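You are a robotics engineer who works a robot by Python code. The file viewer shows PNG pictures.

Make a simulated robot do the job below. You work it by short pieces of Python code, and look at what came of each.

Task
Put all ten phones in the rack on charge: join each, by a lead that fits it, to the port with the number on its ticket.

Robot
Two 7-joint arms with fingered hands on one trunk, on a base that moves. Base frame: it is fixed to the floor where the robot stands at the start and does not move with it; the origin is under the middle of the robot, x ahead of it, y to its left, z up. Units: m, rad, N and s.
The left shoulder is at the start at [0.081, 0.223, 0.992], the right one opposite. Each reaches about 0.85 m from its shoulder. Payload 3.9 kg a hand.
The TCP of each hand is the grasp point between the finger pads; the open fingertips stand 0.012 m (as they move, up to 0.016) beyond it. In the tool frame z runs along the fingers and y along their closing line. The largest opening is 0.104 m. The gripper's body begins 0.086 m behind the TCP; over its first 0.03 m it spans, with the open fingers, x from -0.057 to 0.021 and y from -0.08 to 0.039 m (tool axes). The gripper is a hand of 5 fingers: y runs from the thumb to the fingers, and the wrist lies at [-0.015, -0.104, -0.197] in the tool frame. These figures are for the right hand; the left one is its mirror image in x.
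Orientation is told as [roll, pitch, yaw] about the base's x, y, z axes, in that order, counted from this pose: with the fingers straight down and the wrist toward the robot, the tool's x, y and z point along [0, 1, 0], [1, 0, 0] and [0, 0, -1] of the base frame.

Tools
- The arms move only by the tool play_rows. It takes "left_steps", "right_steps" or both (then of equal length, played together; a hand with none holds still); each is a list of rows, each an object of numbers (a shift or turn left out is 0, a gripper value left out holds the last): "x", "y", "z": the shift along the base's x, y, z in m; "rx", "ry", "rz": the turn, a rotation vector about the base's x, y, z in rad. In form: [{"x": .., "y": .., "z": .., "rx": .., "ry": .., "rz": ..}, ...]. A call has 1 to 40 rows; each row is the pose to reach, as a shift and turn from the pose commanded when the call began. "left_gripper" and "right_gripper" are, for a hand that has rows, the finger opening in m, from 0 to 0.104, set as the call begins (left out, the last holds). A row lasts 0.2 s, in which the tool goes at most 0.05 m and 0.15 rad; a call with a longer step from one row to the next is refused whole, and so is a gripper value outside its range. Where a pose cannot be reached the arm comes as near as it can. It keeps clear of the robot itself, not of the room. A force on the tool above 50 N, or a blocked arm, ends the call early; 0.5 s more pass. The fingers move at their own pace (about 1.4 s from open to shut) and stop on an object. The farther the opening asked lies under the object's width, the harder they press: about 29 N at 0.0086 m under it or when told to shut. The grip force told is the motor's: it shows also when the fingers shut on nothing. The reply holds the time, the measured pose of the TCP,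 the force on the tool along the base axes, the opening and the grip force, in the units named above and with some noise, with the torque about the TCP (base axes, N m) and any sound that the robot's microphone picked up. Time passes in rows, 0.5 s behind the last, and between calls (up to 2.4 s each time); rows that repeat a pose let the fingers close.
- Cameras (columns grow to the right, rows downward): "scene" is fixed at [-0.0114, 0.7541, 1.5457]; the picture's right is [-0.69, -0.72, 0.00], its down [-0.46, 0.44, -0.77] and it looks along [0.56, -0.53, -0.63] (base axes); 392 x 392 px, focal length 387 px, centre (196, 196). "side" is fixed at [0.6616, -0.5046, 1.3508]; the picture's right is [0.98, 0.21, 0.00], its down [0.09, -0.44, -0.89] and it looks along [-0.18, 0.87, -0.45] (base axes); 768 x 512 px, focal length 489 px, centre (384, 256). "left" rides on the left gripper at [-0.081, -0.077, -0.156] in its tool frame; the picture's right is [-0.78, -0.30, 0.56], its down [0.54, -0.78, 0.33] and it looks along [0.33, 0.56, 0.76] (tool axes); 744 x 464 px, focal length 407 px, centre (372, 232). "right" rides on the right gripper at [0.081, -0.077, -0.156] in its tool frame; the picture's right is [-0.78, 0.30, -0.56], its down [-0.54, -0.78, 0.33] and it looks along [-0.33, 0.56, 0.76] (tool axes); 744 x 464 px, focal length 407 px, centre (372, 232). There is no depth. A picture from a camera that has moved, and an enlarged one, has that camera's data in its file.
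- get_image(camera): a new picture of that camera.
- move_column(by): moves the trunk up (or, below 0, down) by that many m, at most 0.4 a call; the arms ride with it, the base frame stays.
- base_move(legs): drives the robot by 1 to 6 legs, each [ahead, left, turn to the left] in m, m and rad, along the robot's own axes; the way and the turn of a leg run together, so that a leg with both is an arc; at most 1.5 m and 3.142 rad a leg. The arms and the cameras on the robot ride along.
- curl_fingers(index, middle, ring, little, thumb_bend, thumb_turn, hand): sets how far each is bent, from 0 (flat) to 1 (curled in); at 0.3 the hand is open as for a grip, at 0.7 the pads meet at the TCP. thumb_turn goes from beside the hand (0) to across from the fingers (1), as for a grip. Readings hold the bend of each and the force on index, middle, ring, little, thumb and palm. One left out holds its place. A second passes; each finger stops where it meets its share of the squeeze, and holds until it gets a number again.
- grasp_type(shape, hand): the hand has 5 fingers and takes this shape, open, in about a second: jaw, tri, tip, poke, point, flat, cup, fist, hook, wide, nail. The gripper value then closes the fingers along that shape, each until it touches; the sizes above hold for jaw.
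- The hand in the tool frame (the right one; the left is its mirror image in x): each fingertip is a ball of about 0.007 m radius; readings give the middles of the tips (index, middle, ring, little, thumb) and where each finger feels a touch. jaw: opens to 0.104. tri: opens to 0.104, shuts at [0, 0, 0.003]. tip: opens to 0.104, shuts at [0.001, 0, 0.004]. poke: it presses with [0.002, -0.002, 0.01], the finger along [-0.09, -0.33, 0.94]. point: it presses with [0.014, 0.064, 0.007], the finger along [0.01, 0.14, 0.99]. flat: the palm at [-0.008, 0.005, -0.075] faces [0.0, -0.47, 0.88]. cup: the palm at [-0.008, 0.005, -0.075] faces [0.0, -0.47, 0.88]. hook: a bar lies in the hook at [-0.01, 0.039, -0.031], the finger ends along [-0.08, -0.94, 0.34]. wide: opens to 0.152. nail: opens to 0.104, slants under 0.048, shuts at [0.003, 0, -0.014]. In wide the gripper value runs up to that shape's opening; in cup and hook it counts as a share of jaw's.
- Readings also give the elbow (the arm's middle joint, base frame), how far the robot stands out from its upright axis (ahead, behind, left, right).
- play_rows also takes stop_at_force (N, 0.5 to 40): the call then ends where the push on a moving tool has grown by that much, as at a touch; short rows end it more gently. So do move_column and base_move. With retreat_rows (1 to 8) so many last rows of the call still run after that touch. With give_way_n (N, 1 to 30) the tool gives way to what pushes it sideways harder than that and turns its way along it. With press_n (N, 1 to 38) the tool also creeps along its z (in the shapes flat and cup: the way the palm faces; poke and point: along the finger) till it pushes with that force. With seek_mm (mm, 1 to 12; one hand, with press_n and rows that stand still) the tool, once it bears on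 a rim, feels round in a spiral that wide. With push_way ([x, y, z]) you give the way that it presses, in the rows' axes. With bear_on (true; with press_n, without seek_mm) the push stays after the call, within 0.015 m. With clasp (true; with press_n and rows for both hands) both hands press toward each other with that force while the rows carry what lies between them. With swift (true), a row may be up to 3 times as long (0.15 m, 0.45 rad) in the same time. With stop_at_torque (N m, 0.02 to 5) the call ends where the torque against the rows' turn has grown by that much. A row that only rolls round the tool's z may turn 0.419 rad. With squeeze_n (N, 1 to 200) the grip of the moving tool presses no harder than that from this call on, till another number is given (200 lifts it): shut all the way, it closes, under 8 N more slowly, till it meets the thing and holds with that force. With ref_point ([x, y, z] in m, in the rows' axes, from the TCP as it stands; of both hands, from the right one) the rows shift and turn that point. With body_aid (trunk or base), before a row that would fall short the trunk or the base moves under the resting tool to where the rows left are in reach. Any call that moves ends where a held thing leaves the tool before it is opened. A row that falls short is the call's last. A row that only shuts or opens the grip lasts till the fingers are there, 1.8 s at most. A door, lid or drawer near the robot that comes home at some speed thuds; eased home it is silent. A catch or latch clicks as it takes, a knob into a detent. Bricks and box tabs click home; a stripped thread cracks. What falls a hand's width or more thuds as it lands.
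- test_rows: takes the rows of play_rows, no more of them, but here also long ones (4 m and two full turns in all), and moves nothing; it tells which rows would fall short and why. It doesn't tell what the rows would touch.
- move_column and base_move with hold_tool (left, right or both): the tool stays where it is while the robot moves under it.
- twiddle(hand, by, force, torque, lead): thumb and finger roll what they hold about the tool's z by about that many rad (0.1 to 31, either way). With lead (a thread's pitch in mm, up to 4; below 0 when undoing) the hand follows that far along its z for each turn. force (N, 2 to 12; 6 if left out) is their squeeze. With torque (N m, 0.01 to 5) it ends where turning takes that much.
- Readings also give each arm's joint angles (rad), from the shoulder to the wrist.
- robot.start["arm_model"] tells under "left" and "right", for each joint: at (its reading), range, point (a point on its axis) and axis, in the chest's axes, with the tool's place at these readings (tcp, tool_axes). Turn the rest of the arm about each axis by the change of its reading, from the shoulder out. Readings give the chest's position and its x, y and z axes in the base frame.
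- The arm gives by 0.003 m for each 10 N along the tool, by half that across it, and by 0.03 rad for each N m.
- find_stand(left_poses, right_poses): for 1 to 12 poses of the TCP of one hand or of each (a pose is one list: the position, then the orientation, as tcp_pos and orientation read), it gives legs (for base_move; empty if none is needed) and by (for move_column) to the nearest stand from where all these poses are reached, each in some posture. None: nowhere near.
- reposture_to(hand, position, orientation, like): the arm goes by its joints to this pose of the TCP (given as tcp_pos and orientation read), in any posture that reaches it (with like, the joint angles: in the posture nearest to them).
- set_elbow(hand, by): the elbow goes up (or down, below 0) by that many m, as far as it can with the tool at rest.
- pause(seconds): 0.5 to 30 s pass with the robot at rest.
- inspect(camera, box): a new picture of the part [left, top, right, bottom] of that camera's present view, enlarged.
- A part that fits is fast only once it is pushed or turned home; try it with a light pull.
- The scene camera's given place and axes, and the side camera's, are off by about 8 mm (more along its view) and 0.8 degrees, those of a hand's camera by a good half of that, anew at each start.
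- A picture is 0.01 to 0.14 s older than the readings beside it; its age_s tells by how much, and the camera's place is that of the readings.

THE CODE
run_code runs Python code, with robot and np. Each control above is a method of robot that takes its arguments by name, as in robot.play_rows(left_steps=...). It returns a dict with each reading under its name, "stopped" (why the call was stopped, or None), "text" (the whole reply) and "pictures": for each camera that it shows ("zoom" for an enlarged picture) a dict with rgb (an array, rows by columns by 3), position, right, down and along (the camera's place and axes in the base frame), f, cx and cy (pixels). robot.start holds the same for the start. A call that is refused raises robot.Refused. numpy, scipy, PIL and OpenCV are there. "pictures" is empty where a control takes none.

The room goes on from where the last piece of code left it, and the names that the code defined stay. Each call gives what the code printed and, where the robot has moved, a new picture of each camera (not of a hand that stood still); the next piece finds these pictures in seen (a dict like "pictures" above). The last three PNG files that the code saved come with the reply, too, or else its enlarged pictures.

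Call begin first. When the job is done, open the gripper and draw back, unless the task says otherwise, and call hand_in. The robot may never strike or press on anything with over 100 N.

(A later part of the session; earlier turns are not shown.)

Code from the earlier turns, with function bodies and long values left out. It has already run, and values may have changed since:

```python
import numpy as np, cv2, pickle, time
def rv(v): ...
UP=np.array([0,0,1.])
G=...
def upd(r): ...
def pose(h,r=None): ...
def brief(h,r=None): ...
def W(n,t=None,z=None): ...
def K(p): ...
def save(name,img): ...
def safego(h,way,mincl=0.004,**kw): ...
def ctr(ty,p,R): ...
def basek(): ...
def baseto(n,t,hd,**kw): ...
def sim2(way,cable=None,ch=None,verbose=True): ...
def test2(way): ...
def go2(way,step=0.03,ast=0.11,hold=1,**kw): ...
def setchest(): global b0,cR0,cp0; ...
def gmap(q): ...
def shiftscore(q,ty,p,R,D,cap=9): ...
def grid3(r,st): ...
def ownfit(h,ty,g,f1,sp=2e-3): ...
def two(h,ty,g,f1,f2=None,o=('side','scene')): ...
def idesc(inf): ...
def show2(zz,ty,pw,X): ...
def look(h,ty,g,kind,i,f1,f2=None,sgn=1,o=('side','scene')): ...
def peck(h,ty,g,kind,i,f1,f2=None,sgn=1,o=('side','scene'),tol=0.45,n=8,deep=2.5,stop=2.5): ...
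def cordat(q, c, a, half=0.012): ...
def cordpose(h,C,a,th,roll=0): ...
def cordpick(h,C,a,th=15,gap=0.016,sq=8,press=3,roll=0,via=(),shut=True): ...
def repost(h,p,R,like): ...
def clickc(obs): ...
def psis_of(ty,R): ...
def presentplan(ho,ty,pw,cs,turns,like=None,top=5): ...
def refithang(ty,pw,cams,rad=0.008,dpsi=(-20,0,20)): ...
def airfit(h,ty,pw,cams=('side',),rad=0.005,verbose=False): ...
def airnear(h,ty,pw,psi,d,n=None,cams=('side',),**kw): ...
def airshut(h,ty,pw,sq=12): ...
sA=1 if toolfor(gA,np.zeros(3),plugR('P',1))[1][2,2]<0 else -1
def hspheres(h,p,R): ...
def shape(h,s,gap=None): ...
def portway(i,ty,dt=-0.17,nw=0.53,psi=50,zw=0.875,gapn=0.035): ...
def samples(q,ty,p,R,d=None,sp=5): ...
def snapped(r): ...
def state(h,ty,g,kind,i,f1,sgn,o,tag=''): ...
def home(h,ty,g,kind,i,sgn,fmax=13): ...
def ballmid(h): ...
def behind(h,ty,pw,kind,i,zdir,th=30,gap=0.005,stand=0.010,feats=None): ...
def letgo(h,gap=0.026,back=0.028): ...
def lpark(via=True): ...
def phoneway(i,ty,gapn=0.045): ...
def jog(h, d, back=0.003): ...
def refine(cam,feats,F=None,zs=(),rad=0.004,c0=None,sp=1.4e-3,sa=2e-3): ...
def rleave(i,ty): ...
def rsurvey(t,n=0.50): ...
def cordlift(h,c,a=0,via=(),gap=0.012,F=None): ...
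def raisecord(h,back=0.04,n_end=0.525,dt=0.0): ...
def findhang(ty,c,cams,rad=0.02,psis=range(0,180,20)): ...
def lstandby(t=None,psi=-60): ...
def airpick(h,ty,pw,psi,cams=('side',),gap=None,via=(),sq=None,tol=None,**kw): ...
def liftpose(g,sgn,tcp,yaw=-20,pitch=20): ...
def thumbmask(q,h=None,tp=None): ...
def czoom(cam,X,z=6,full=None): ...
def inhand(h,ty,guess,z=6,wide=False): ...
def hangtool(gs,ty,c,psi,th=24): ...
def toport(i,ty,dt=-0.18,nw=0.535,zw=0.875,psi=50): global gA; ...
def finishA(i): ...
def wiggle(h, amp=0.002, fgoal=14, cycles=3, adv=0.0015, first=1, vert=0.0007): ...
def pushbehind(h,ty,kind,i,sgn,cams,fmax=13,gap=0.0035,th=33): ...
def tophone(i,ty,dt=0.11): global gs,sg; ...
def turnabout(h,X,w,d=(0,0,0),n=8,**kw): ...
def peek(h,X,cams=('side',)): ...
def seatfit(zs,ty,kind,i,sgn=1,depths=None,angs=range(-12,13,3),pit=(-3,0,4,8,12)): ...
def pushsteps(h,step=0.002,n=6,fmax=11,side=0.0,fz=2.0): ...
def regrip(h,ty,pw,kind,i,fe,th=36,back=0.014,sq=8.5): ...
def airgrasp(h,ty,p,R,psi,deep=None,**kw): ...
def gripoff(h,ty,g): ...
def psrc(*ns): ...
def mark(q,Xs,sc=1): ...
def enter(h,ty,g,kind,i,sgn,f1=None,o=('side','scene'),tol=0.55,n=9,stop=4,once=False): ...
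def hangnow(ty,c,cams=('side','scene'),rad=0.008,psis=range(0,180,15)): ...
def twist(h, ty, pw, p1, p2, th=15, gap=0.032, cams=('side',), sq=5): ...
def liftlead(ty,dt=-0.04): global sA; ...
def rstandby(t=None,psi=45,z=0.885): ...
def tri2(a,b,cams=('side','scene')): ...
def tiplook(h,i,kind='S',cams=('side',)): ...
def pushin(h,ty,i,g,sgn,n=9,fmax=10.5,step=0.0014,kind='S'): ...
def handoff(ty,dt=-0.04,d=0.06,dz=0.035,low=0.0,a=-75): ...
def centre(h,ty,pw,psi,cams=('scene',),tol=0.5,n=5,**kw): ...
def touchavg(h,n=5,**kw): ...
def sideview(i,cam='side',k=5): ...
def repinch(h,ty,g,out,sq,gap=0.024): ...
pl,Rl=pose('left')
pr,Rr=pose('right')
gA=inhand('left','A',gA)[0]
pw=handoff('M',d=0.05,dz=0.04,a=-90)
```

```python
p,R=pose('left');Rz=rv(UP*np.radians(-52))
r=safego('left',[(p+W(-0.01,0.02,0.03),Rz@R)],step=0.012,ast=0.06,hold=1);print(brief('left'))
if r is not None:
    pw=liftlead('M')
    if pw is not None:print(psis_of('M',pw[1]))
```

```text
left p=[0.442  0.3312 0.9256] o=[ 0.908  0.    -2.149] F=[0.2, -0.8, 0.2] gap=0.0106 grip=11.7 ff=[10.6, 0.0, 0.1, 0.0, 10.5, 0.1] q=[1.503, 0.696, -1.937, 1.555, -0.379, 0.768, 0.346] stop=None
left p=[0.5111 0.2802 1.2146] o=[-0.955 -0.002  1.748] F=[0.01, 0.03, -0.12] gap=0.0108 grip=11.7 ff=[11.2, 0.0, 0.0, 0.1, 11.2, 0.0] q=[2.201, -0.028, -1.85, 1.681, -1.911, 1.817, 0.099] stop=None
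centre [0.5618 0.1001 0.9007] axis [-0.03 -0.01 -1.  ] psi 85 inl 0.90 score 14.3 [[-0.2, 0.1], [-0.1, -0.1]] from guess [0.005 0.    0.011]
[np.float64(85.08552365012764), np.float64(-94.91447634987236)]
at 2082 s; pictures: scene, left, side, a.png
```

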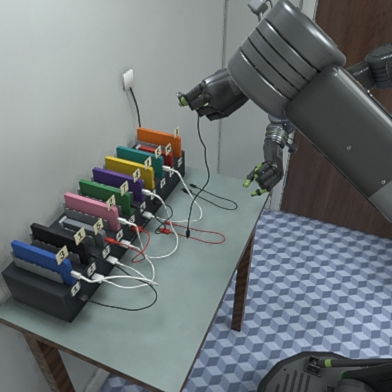

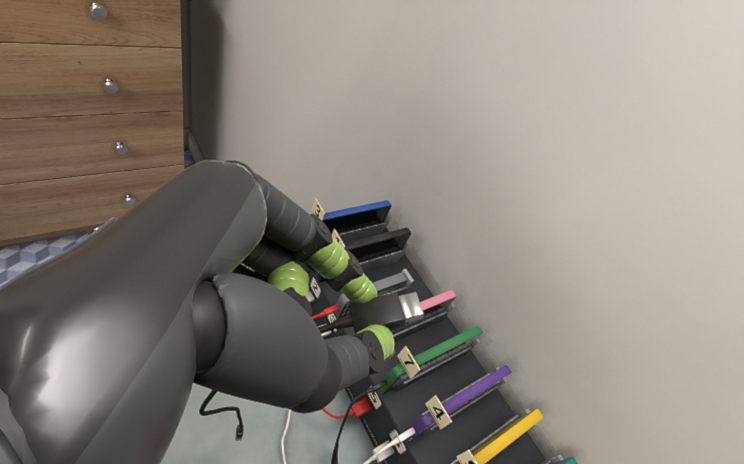

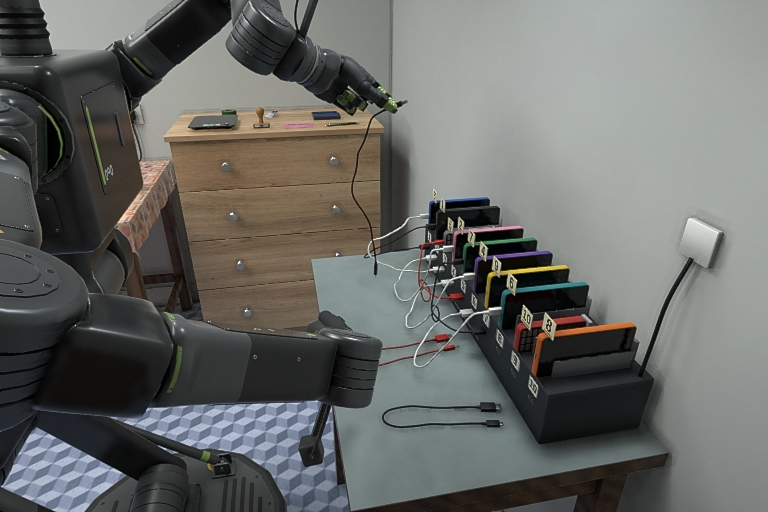

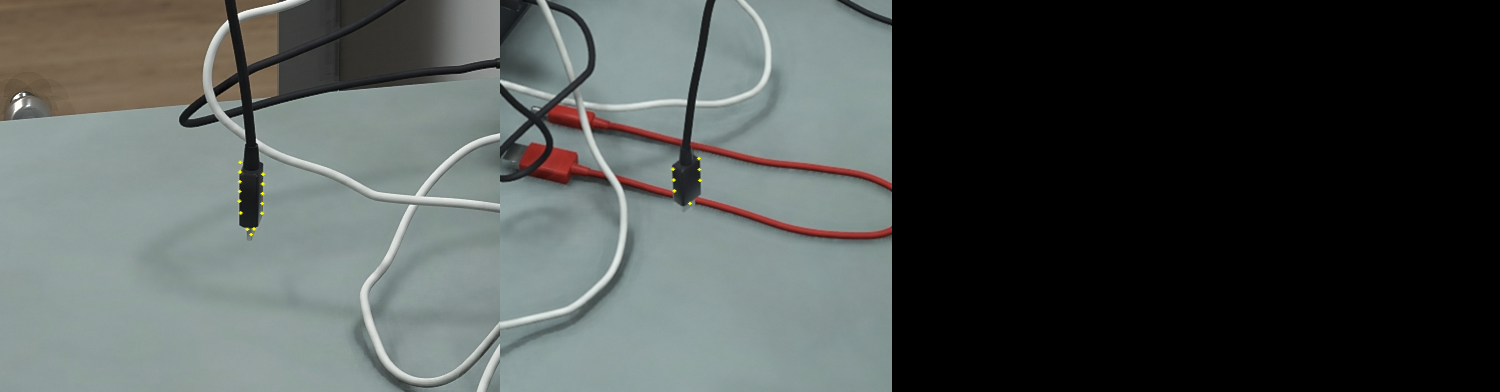

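```python
p,R=pose('left');c=ctr('M',*pw)
r=safego('left',[(p+W(-0.035,0.0,0),R)],step=0.007,hold=2);upd(robot.pause(seconds=3))
G.im=[];pw=hangnow('M',c+W(-0.033,0,0),rad=0.008,psis=range(50,120,10));im0=G.im
psi=min(psis_of('M',pw[1])[0]%180,74)
gs=airpick('right','M',pw,psi,cams=('scene',),th=39,back=0.012,tol=0.9,deep=0.0003)
print(gripoff('right','M',gs) if gs is not None else None);print(brief('right'))
```

```text
centre [0.533  0.1005 0.8992] axis [ 0.01 -0.02 -1.  ] psi 72 inl 0.96 [[0.1, 0.0], [0.1, 0.0]] 72.0
  centre [0.533  0.1004 0.8986] axis [ 0.02 -0.02 -1.  ] psi 73 inl 0.99 md 0.0 D [-0.1 -0.3  0.3] to go [40.8 -0.8 -0.1] turn 1.1
  centre [0.5332 0.1021 0.8994] axis [ 0.01 -0.01 -1.  ] psi 71 inl 0.92 md -1.5 D [-0.5 -0.5  0.3] to go [15.   1.2  1.2] turn 2.6
  centre [0.5329 0.1033 0.8987] axis [-0.01 -0.01 -1.  ] psi 72 inl 0.91 md -1.3 D [1.  0.2 0.3] to go [-0.2  0.  -1.4] turn 1.5
gap 0.0003 [6.0, 5.9] [[0.001, 0.0012, 0.0052], None, None, None, [0.0009, -0.0042, 0.0048]]
gap 0.0003 [10.0, 0.0, 0.0, 0.0, 10.0, 0.0] [[0.001, 0.0059, 0.0049], [-0.0003, -0.0096, 0.0032]] [[0.0014, 0.0019, 0.0032], None, None, None, [0.0001, -0.0046, 0.0038]]
c(tool) [ 0.  -1.   4.4] axis [ 0.689 -0.12   0.714] y [-0.715  0.048  0.698] inl 0.84
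pinch 10.6 mm behind the front, plug 0.7 mm outward, theta 46, yaw -7
right p=[0.4509 0.3033 0.9018] o=[-0.883  0.019 -3.07 ] F=[0.28, 0.0, 0.1] gap=0.0003 grip=8.6 ff=[10.0, 0.0, 0.0, 0.0, 10.0, 0.0] q=[1.398, 0.478, -1.826, 1.304, -0.506, 1.023, 0.314] stop=None
at 2096 s; pictures: scene, right, left, side, a.png
```

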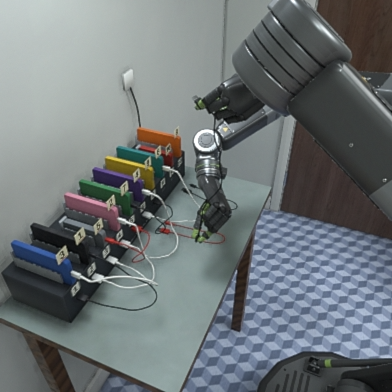

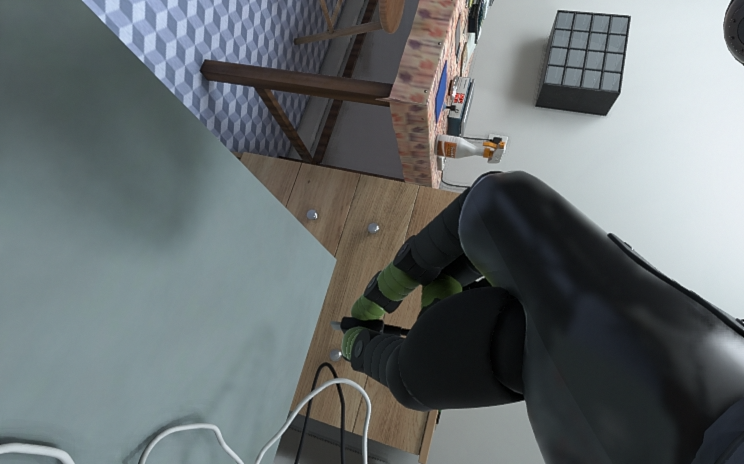

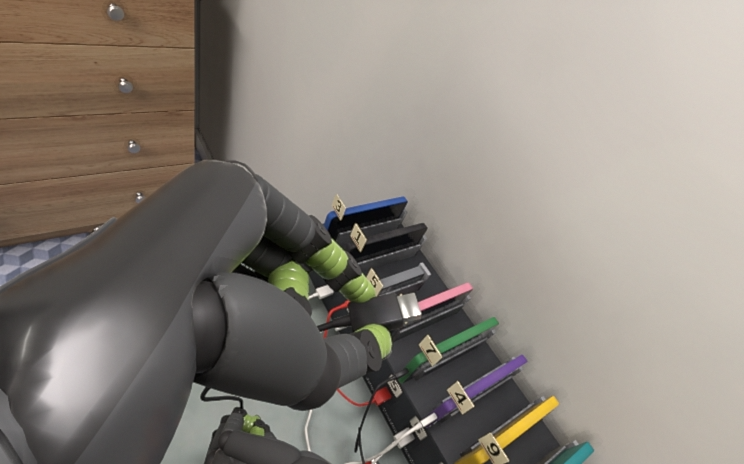

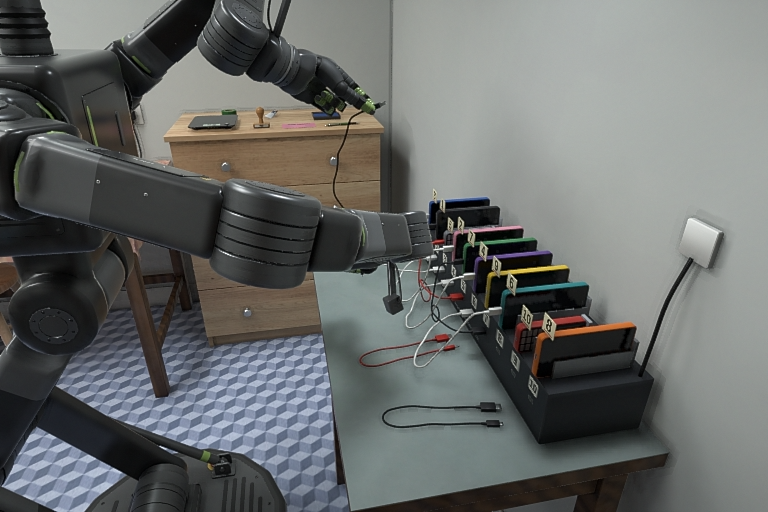

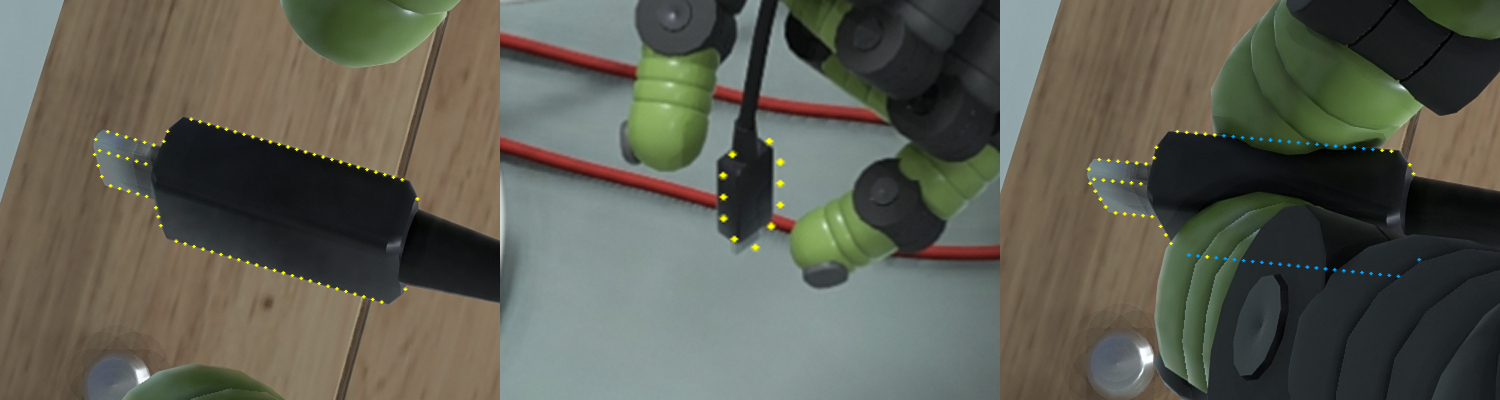

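```python
import os, glob
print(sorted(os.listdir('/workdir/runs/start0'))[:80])
import re
def psrc2(*names):
    src={}
    files=sorted(glob.glob('/workdir/runs/start0/lib*.py'),key=lambda s:int(re.findall(r'lib(\d+)',s)[0]))
    for f in files:
        txt=open(f).read()
        parts=re.split(r'(?m)^(?=def |class )',txt)
        for p in parts:
            m=re.match(r'def (\w+)',p)
            if m: src[m.group(1)]=(f,p)
    for n in names:
        if n in src: print('#',os.path.basename(src[n][0])); print(src[n][1])
        else: print('# not found',n)
    return src
S_=psrc2('baseto','toport','enter','finishA','lpark','tophone','pushin','rleave','rsurvey','liftpose','hangtool','go2')
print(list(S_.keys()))
```

```text
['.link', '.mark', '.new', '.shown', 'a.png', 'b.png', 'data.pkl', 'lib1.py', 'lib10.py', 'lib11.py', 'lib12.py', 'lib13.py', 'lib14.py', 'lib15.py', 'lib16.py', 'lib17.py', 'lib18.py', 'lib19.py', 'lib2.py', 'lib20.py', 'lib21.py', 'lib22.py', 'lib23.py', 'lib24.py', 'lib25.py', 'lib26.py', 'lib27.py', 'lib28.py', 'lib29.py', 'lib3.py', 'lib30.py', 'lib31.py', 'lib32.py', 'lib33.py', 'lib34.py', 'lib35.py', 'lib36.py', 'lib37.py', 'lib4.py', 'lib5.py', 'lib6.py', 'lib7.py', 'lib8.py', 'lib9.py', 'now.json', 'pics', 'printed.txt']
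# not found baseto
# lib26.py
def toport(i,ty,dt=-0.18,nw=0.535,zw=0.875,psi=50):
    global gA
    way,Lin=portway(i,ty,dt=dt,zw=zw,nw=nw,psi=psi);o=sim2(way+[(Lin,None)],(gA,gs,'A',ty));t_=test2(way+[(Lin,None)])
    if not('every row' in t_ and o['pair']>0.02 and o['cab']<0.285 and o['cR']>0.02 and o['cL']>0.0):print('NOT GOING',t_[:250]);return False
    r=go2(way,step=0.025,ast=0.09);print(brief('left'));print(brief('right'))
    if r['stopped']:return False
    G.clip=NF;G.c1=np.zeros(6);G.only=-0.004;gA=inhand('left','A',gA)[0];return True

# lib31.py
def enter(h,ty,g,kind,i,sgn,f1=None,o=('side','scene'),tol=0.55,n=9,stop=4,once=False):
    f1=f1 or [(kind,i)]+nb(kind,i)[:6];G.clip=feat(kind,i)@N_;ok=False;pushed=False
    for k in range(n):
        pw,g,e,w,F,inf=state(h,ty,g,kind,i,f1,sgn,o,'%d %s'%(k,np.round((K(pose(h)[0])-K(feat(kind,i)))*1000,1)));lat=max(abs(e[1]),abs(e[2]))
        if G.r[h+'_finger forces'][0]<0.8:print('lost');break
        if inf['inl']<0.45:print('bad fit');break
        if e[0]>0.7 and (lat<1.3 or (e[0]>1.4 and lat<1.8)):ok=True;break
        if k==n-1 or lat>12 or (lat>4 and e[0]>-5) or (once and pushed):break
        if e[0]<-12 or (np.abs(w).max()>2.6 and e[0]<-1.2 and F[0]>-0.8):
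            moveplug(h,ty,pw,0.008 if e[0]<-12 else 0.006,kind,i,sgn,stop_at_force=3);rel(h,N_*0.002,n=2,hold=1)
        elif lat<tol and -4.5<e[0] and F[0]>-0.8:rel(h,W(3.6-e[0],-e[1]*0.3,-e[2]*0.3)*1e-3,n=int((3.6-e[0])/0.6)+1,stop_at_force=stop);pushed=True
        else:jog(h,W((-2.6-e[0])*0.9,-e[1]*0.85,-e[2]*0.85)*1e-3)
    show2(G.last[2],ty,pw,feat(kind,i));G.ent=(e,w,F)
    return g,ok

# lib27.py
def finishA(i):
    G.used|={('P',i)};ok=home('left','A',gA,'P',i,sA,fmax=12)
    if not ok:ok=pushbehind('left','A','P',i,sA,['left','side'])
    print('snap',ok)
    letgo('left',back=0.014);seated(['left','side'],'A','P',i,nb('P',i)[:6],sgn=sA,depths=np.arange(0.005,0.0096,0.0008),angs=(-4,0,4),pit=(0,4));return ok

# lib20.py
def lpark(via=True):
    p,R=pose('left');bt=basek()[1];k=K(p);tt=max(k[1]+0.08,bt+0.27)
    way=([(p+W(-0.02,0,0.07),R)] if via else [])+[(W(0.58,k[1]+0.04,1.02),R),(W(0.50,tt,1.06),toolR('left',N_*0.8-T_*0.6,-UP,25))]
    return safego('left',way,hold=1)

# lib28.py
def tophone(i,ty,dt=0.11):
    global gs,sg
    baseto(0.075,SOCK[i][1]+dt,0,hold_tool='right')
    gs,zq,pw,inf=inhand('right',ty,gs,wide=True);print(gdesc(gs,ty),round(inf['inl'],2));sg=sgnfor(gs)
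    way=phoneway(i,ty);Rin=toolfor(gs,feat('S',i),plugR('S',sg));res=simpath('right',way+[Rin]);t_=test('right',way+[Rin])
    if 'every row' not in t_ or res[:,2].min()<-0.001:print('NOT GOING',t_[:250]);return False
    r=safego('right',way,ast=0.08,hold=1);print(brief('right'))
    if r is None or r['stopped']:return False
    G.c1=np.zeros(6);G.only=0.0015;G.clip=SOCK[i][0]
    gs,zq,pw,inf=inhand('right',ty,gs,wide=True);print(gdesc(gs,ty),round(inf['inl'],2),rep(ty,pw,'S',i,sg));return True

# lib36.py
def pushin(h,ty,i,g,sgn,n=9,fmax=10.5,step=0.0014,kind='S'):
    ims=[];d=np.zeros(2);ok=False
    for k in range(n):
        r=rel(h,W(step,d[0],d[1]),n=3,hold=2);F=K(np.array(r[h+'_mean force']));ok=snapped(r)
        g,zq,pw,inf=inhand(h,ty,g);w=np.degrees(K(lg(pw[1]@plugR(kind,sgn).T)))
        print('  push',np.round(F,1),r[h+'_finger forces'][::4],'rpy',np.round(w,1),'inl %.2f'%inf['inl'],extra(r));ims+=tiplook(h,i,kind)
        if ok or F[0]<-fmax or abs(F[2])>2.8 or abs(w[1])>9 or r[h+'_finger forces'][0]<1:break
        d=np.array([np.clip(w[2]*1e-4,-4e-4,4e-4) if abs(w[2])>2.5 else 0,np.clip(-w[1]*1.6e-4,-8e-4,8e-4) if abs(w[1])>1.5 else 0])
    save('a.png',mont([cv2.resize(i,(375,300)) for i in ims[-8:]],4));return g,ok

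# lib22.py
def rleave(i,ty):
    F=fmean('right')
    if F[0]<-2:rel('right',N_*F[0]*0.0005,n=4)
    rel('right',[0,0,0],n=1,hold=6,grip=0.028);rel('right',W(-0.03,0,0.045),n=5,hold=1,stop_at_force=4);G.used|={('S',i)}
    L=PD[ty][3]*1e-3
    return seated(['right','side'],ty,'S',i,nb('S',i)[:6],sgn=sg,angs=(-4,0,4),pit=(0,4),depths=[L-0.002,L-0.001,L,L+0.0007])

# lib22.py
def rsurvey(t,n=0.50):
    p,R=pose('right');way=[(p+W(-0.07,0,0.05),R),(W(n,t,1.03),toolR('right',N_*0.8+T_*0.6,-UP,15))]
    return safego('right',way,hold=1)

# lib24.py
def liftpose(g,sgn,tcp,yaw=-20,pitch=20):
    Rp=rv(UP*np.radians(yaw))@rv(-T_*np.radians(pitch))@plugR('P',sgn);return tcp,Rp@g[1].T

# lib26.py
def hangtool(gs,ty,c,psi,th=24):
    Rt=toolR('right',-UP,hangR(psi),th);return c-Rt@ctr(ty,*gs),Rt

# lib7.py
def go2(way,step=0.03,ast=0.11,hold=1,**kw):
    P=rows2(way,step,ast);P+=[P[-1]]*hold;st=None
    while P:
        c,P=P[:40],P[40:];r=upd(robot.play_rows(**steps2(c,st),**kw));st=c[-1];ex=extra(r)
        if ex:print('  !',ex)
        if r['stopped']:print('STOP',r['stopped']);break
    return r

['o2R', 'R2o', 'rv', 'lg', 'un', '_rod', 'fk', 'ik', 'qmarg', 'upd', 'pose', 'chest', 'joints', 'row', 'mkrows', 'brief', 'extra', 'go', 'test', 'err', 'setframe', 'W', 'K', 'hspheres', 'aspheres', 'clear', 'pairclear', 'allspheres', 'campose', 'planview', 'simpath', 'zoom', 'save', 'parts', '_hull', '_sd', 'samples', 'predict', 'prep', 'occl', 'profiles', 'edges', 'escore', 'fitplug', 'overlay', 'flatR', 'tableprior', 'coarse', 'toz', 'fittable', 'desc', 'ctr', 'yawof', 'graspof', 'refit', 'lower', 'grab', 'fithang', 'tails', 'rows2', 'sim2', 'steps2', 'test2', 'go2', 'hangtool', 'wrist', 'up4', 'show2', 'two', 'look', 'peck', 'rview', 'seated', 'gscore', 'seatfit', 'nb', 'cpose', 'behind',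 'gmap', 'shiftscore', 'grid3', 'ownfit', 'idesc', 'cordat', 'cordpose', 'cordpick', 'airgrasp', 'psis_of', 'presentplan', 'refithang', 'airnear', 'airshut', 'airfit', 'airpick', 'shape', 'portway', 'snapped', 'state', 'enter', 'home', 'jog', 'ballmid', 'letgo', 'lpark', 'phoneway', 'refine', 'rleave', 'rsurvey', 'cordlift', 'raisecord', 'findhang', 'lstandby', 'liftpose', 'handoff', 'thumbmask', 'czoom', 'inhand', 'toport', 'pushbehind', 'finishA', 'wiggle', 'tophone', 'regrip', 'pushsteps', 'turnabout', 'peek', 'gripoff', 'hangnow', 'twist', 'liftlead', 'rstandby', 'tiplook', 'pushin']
at 2096 s; pictures: none, as the robot has not moved
```

```python
import dis
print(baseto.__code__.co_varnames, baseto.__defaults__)
r=robot.get_image(camera='scene');a=r['pictures']['scene']['rgb']
r2=robot.get_image(camera='side');b=r2['pictures']['side']['rgb']
r3=robot.get_image(camera='right');c=r3['pictures']['right']['rgb']
save('a.png',cv2.resize(a,(980,980),interpolation=cv2.INTER_CUBIC));save('b.png',b);save('c.png',c)
print(r['text'][:3000])
print(basek())
```

```text
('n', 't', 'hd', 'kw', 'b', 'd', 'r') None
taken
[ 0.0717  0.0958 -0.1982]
at 2096 s; pictures: a.png, b.png, c.png
```

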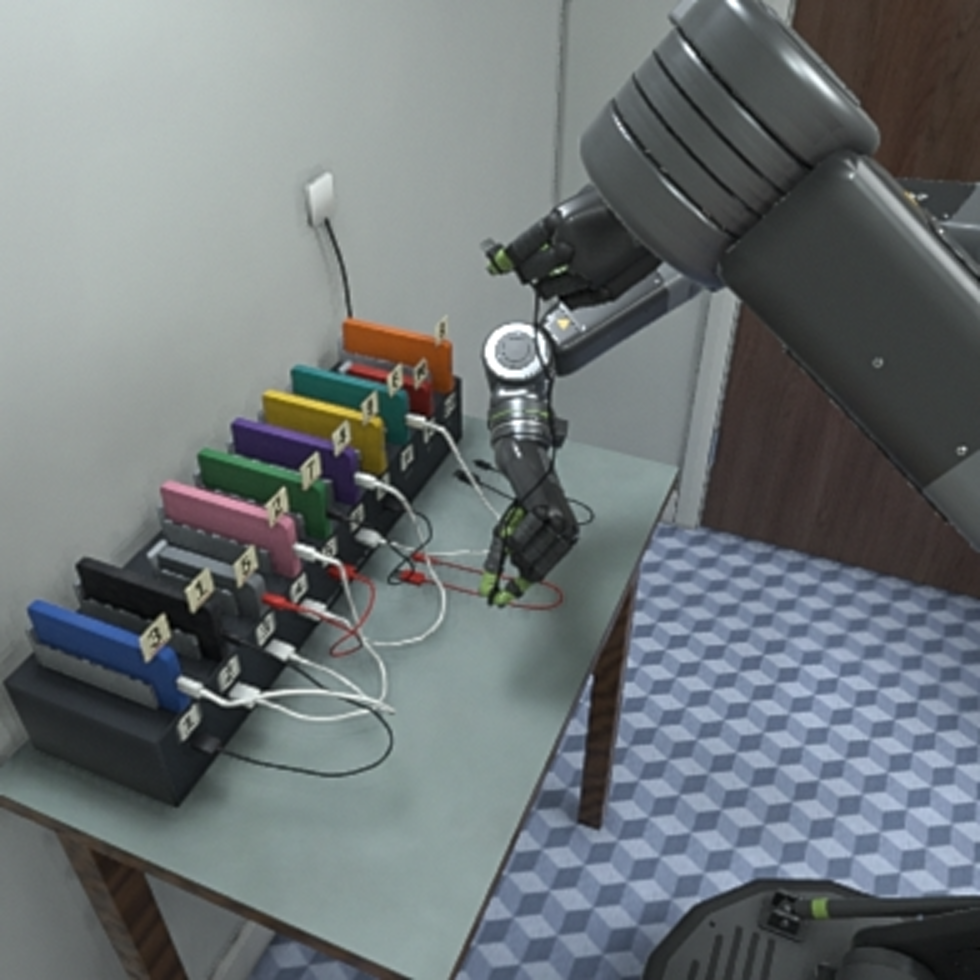

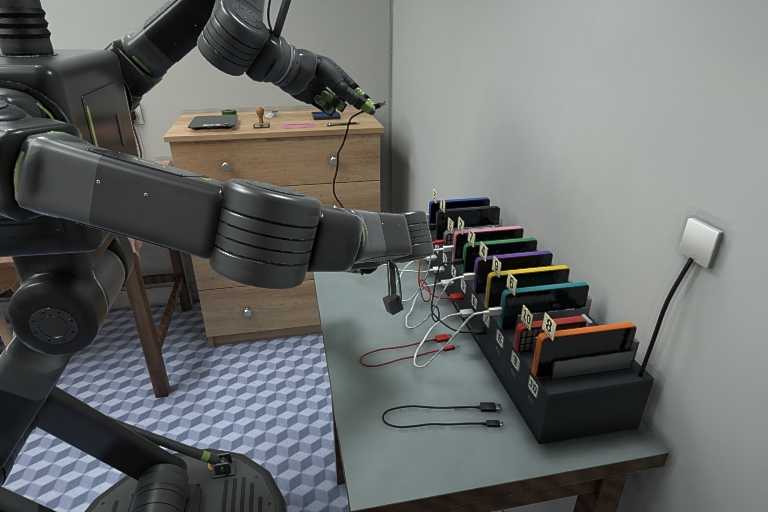

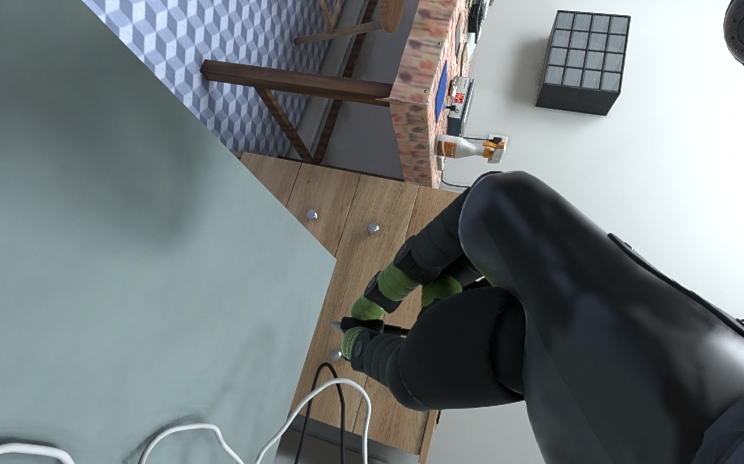

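```python
P=r['pictures']['scene']
def ray0(P,u,v,z=0):
    d=np.array(P['along'])+np.array(P['right'])*(u-P['cx'])/P['f']+np.array(P['down'])*(v-P['cy'])/P['f'];o=np.array(P['position']);return o+d*(z-o[2])/d[2]
for u,v in [(700,529),(970,592),(660,522)]:
    print(np.round(K(ray0(P,u/2.5,v/2.5)),3))
print({k:v for k,v in G.r.items() if 'stand' in k or 'out' in k})
print(brief('left'));print(brief('right'))
```

```text
[ 0.508 -1.104  0.   ]
[-0.098 -1.132  0.   ]
[ 0.603 -1.091  0.   ]
{"right joints allow a turn about the tool's z of": [3.316, -2.618], 'stands out': [0.559, 0.348, 0.278, 0.434]}
left p=[0.4799 0.2659 1.2148] o=[-0.955 -0.002  1.748] F=[0.23, -0.11, -0.49] gap=0.0089 grip=12.1 ff=[10.9, 0.0, 0.1, 0.0, 10.8, 0.0] q=[2.225, -0.037, -1.806, 1.773, -1.859, 1.883, 0.182] stop=None
right p=[0.4509 0.3033 0.9018] o=[-0.883  0.019 -3.07 ] F=[0.28, 0.0, 0.1] gap=0.0003 grip=8.6 ff=[10.0, 0.0, 0.0, 0.0, 10.0, 0.0] q=[1.398, 0.478, -1.826, 1.304, -0.506, 1.023, 0.314] stop=None
at 2096 s; pictures: none, as the robot has not moved
```

```python
bt=basek()[1]
way=[(liftpose(gA,sA,W(0.57,bt,1.16)),hangtool(gs,'M',W(0.535,bt-0.03,0.89),45))]
print(test2(way)[:200]);print(sim2(way,(gA,gs,'A','M')))
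r=go2(way,step=0.015,ast=0.06);print(brief('left'));print(brief('right'))
```

```text
every row is in reach
left fingertips at the last pose, as now bent (base frame): [[0.486, 0.325, 1.16], [0.432, 0.301, 1.188], [0.419, 0.296, 1.178], [0.408, 0.293, 1.171], [0.489, 0.299, 1.16]]
righ
{'eL': 0.0, 'mL': 0.278, 'cL': 0.236, 'eR': 0.0, 'mR': 0.849, 'cR': 0.083, 'pair': 0.159, 'cab': 0.28, 'cab_end': 0.25, 'pair_end': 0.195} [ 2.24  0.02 -2.03  1.88 -1.9   1.68  0.3 ] [ 0.81  0.75 -1.21  1.66 -0.93  0.64  0.47]
{'eL': np.float64(4.321377741285045e-16), 'mL': np.float64(0.27805133286755357), 'cL': np.float64(0.23601378315631508), 'eR': np.float64(3.3604266795953144e-16), 'mR': np.float64(0.8485508649615152), 'cR': np.float64(0.08343905064607073), 'pair': np.float64(0.1585851622486196), 'cab': np.float64(0.2801425536610229), 'cab_end': np.float64(0.25028969754639213), 'pair_end': np.float64(0.19464702640460058), 'res': array([[0.    , 0.2781, 0.279 , 0.    , 0.9816, 0.1099, 0.1586, 0.2801],
       [0.    , 0.3047, 0.2646, 0.    , 1.0061, 0.1075, 0.1785, 0.2683],
       [0.    , 0.3162, 0.2503, 0.    , 0.9203, 0.0995, 0.1905, 0.2583],
       [0.    , 0.3252, 0.236 , 0.    , 0.8486, 0.0834, 0.1946, 0.2503]]), 'q': {'left': array([ 2.2435,  0.0174, -2.0315,  1.8791, -1.8953,  1.6819,  0.3012]), 'right': array([ 0.8063,  0.7545, -1.2082,  1.6647, -0.9254,  0.6352,  0.4664])}}
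left p=[0.4834 0.3126 1.1611] o=[-0.959  0.007  1.739] F=[-0.4, 0.3, 0.2] gap=0.0099 grip=12.6 ff=[10.9, 0.0, 0.0, 0.1, 11.0, 0.0] q=[2.18, 0.045, -1.967, 1.887, -1.95, 1.759, 0.278] stop=None
right p=[0.4624 0.2694 0.892 ] o=[-1.153  0.002  2.761] F=[0.6, -0.8, 0.0] gap=0.0003 grip=8.7 ff=[10.0, 0.1, 0.1, 0.0, 10.0, 0.0] q=[1.103, 0.791, -1.635, 1.67, -0.431, 0.48, 0.115] stop=None
at 2099 s; pictures: scene, right, left, side
```

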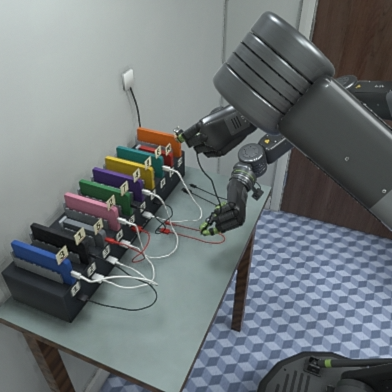

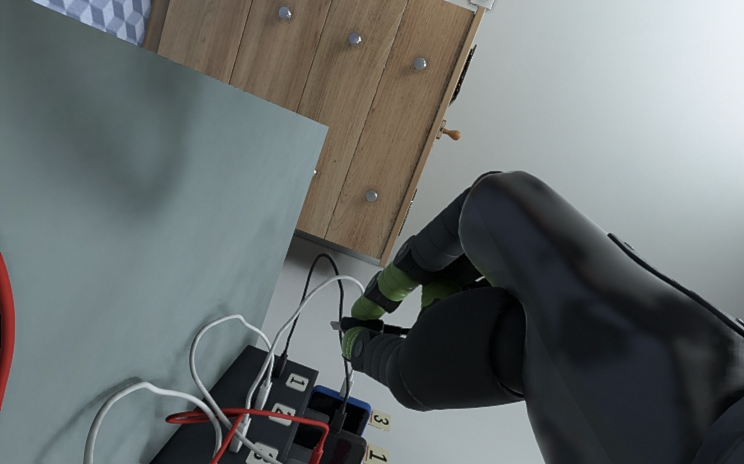

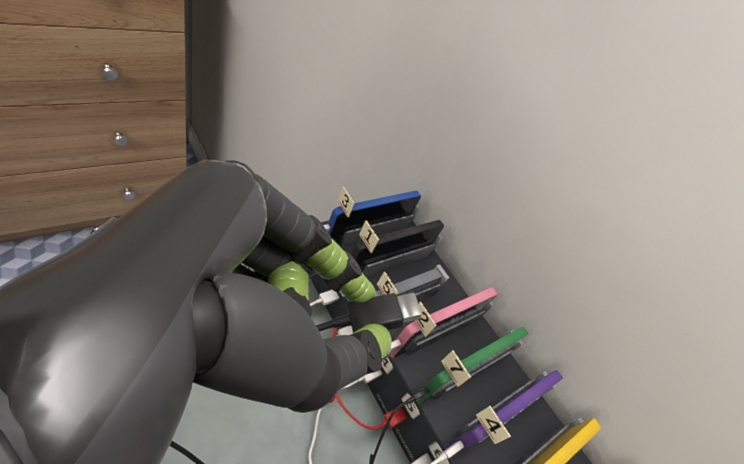

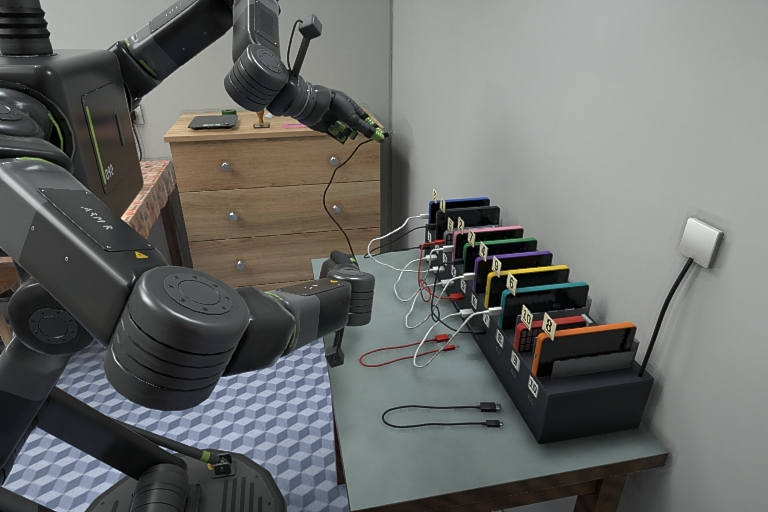

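```python
baseto(0.075,-0.29,0);print(basek());print(brief('left'));print(brief('right'))
ok=toport(9,'M');print(ok)
```

```text
base [ 0.078 -0.279 -0.026] None []
[ 0.078  -0.2793 -0.0263]
left p=[ 0.6334 -0.0278  1.1598] o=[-0.957  0.005  1.74 ] F=[0.3, 0.5, -0.1] gap=0.0099 grip=11.2 ff=[11.1, 0.0, 0.0, 0.1, 11.0, 0.0] q=[2.18, 0.047, -1.967, 1.887, -1.95, 1.759, 0.276] stop=None
right p=[ 0.6126 -0.0717  0.8913] o=[-1.153  0.002  2.762] F=[-1.5, 0.3, 0.5] gap=0.0003 grip=8.3 ff=[10.0, 0.0, 0.1, 0.0, 9.9, 0.0] q=[1.103, 0.791, -1.635, 1.672, -0.431, 0.48, 0.115] stop=None
{'eL': 0.0, 'mL': 0.309, 'cL': 0.006, 'eR': 0.0, 'mR': 0.835, 'cR': 0.09, 'pair': 0.038, 'cab': 0.26, 'cab_end': 0.26, 'pair_end': 0.069} [ 1.33 -0.09 -2.05  0.69 -2.23  1.46 -0.19] [ 0.7   0.77 -1.05  1.57 -0.91  0.88  0.34]
left p=[0.6838 0.1138 0.8337] o=[-0.609 -0.032  2.09 ] F=[0.5, 0.0, 0.6] gap=0.0111 grip=12.2 ff=[11.0, 0.0, 0.0, 0.0, 11.0, 0.0] q=[1.41, -0.002, -2.135, 1.033, -2.161, 1.552, 0.021] stop=None
right p=[ 0.6263 -0.1091  0.8771] o=[-1.15  -0.003  2.846] F=[-0.8, 0.5, -1.0] gap=0.0003 grip=8.8 ff=[10.0, 0.0, 0.1, 0.0, 9.9, 0.0] q=[1.066, 0.84, -1.597, 1.576, -0.417, 0.693, 0.03] stop=None
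True
at 2106 s; pictures: scene, right, left, side, 4566_zoom.png
```

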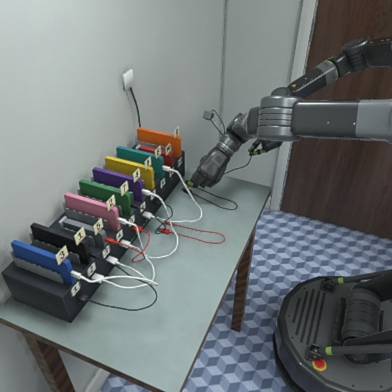

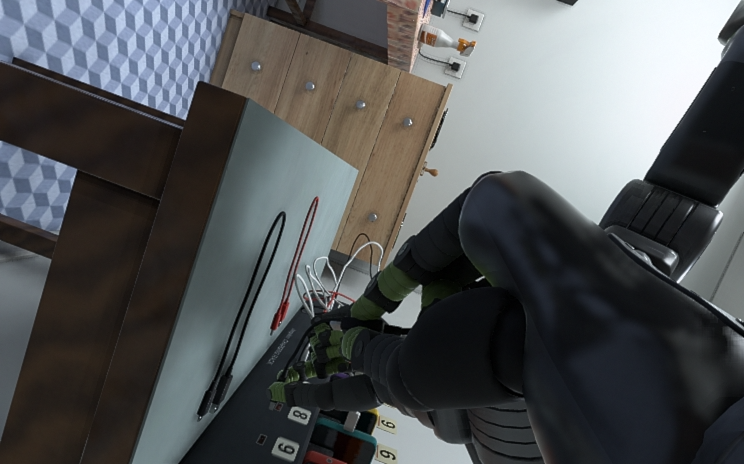

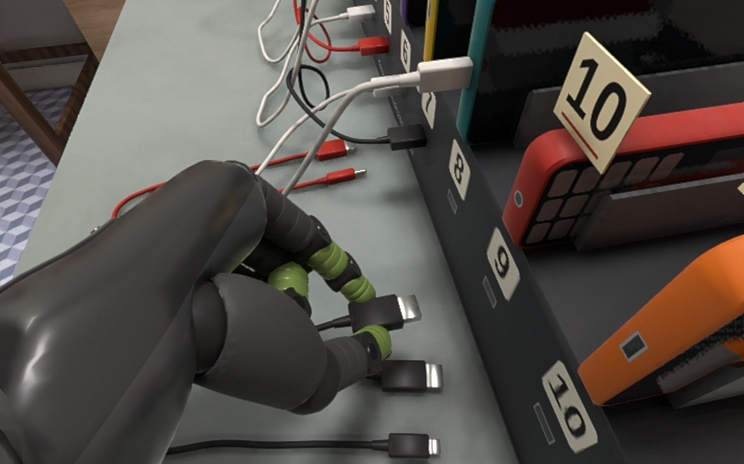

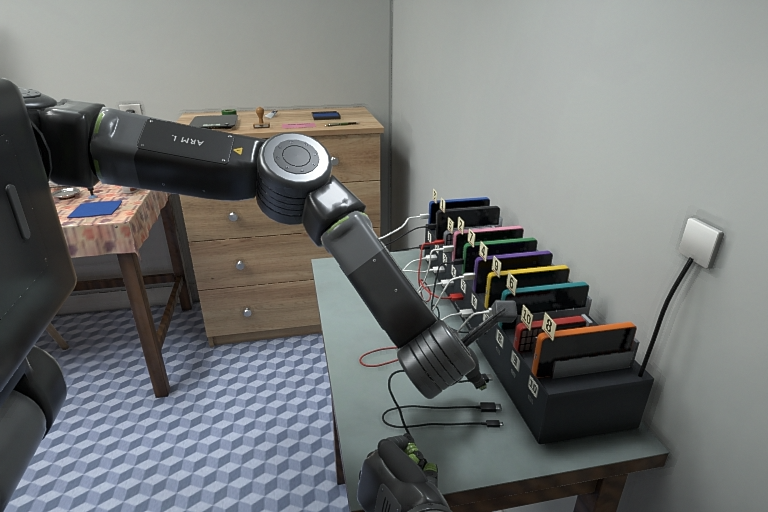

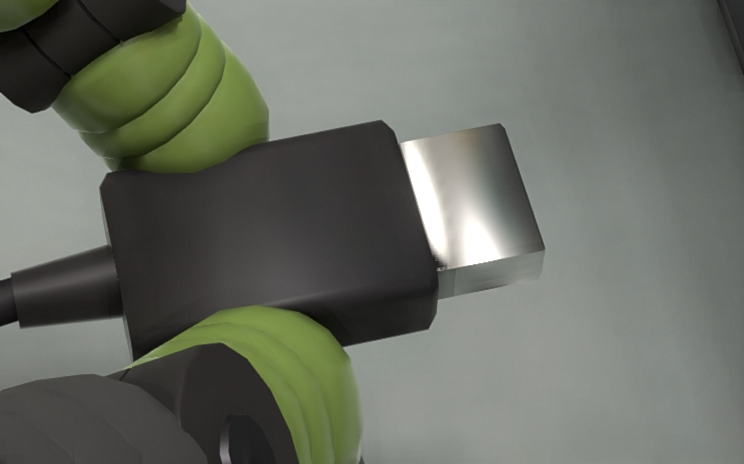

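```python
gA,ok=enter('left','A',gA,'P',9,sA,f1=[('P',9),('P',10),('P',8),('S',9)],o=('side','scene'),tol=0.75,n=10);print(ok,G.ent)
```

```text
0 [-62.1  -0.2   2.5] tip [-35.5   0.1  -1.1] rpy [-3.  -0.6  1.6] F [-0.  -0.1 -0.2] ff 11.1 inl 0.74 ref 1 sl -1.1 lat 0.1 sc [6.4 6. ]
1 [-31.8   1.7   4.7] tip [-4.8 -0.3 -0.2] rpy [0.5 0.2 0.3] F [-0.2 -0.5  0.2] ff 10.7 inl 0.68 ref 1 sl -1.5 lat 0.1 sc [5.4 4.6]
2 [-29.    1.5   6.1] tip [-2.6 -0.1  0.8] rpy [0.6 0.1 0.4] F [ 0.  -0.3 -0. ] ff 10.7 inl 0.68 ref 1 sl -1.6 lat 0.0 sc [6.2 5.7]
3 [-30.    0.8   4.5] tip [-3.   0.7  0. ] rpy [0.7 0.3 0.4] F [-0.2 -0.4 -0.4] ff 10.7 inl 0.66 ref 1 sl -1.6 lat 0.0 sc [6.1 5.5]
  ! ["stopped in row 11 (left hand): the force on the tool changed by as much as was asked; the commanded pose now lies on the row's line, as far along as the tool got"]
4 [-24.9   0.8   4.4] tip [ 1.3 -0.3 -0.1] rpy [-0.1  1.3  0.5] F [-2.1  0.5 -0.4] ff 11.1 inl 0.59 ref 1 sl -2.2 lat 0.1 sc [6.4 5.1]
True (array([ 1.3295, -0.2675, -0.0758]), array([-0.0924,  1.2938,  0.5073]), array([-2.1098,  0.4595, -0.4   ]))
at 2118 s; pictures: scene, left, side, a.png
```

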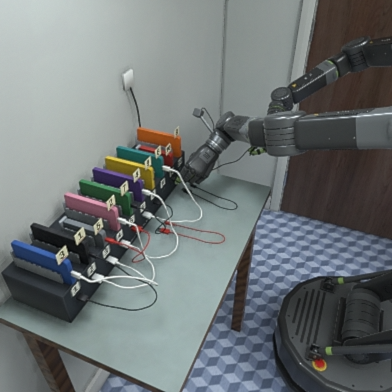

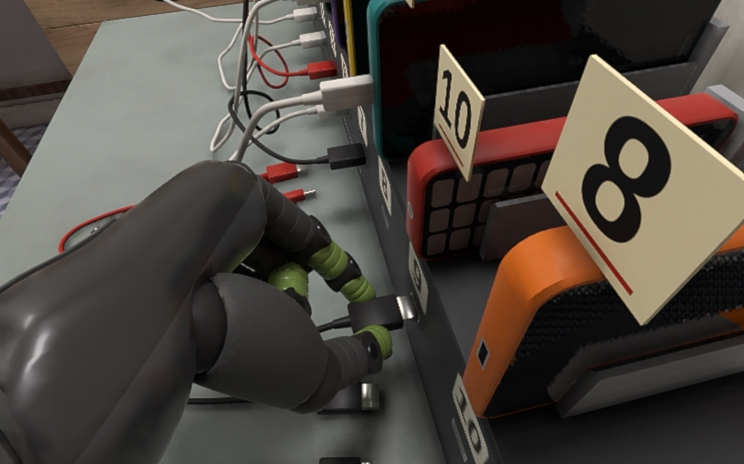

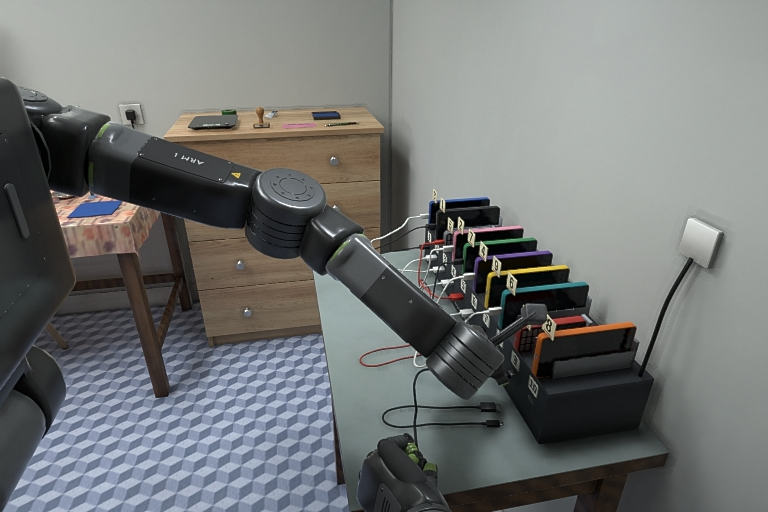

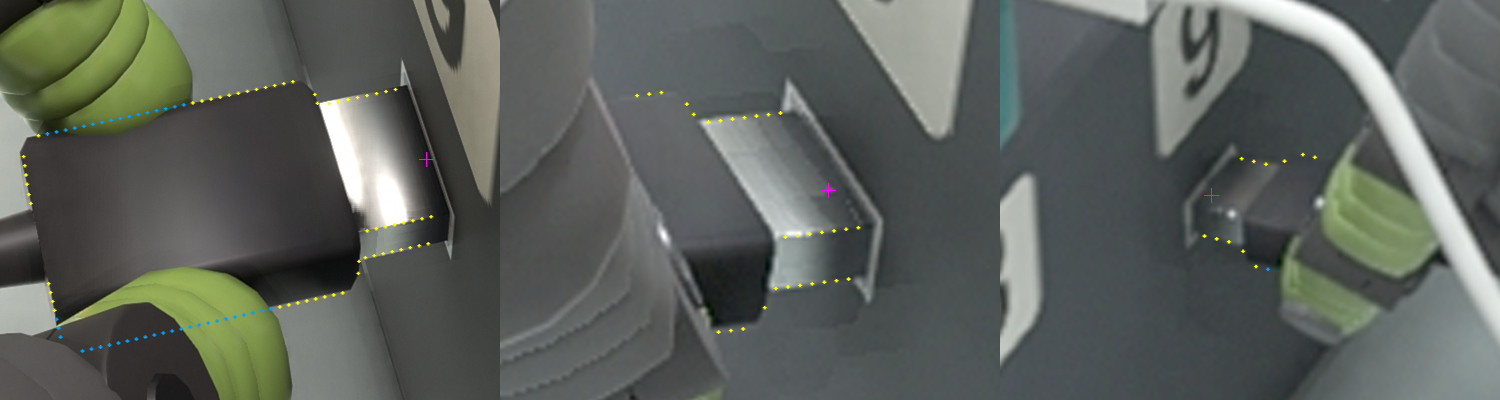

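```python
ok=finishA(9);print(ok);print(brief('left'));print(brief('right'))
```

```text
! ['heard: snap', "stopped in row 20 (left hand): the force on the tool changed by as much as was asked; the commanded pose now lies on the row's line, as far along as the tool got"]
left p=[0.7261 0.1314 0.8343] o=[-0.599 -0.089  2.054] F=[0.2, -0.7, -2.2] gap=0.0103 grip=11.6 ff=[9.2, 0.0, 0.0, 0.0, 10.0, 0.1] q=[1.236, -0.08, -1.808, 0.67, -2.506, 1.543, -0.302] stop=stopped in row 20 (left hand): the force on the tool changed by as much as was asked; the commanded pose now lies on the row's line, as far along as the tool got [[-0.0011, 0.0096, 0.004], [-0.0034, -0.0133, 0.0033]]
snap True
seated? tip n,t,z [ 8.2 -0.3  0.8]  roll,pitchdown,yaw [-5.8 -6.1 -2.4] of 9 inl 0.81 score 12.5
True
left p=[0.713  0.1281 0.8359] o=[-0.609 -0.086  2.056] F=[-0.4, -0.4, -0.5] gap=0.0266 grip=0.1 ff=[0.0, 0.0, 0.0, 0.0, 0.1, 0.0] q=[1.244, -0.021, -1.813, 0.817, -2.513, 1.602, -0.236] stop=None
right p=[ 0.626  -0.1092  0.8774] o=[-1.15  -0.001  2.846] F=[-0.7, 0.5, -1.2] gap=0.0003 grip=8.9 ff=[10.1, 0.0, 0.0, 0.0, 10.0, 0.1] q=[1.063, 0.838, -1.597, 1.573, -0.417, 0.695, 0.028] stop=None
at 2128 s; pictures: scene, left, side, a.png
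```

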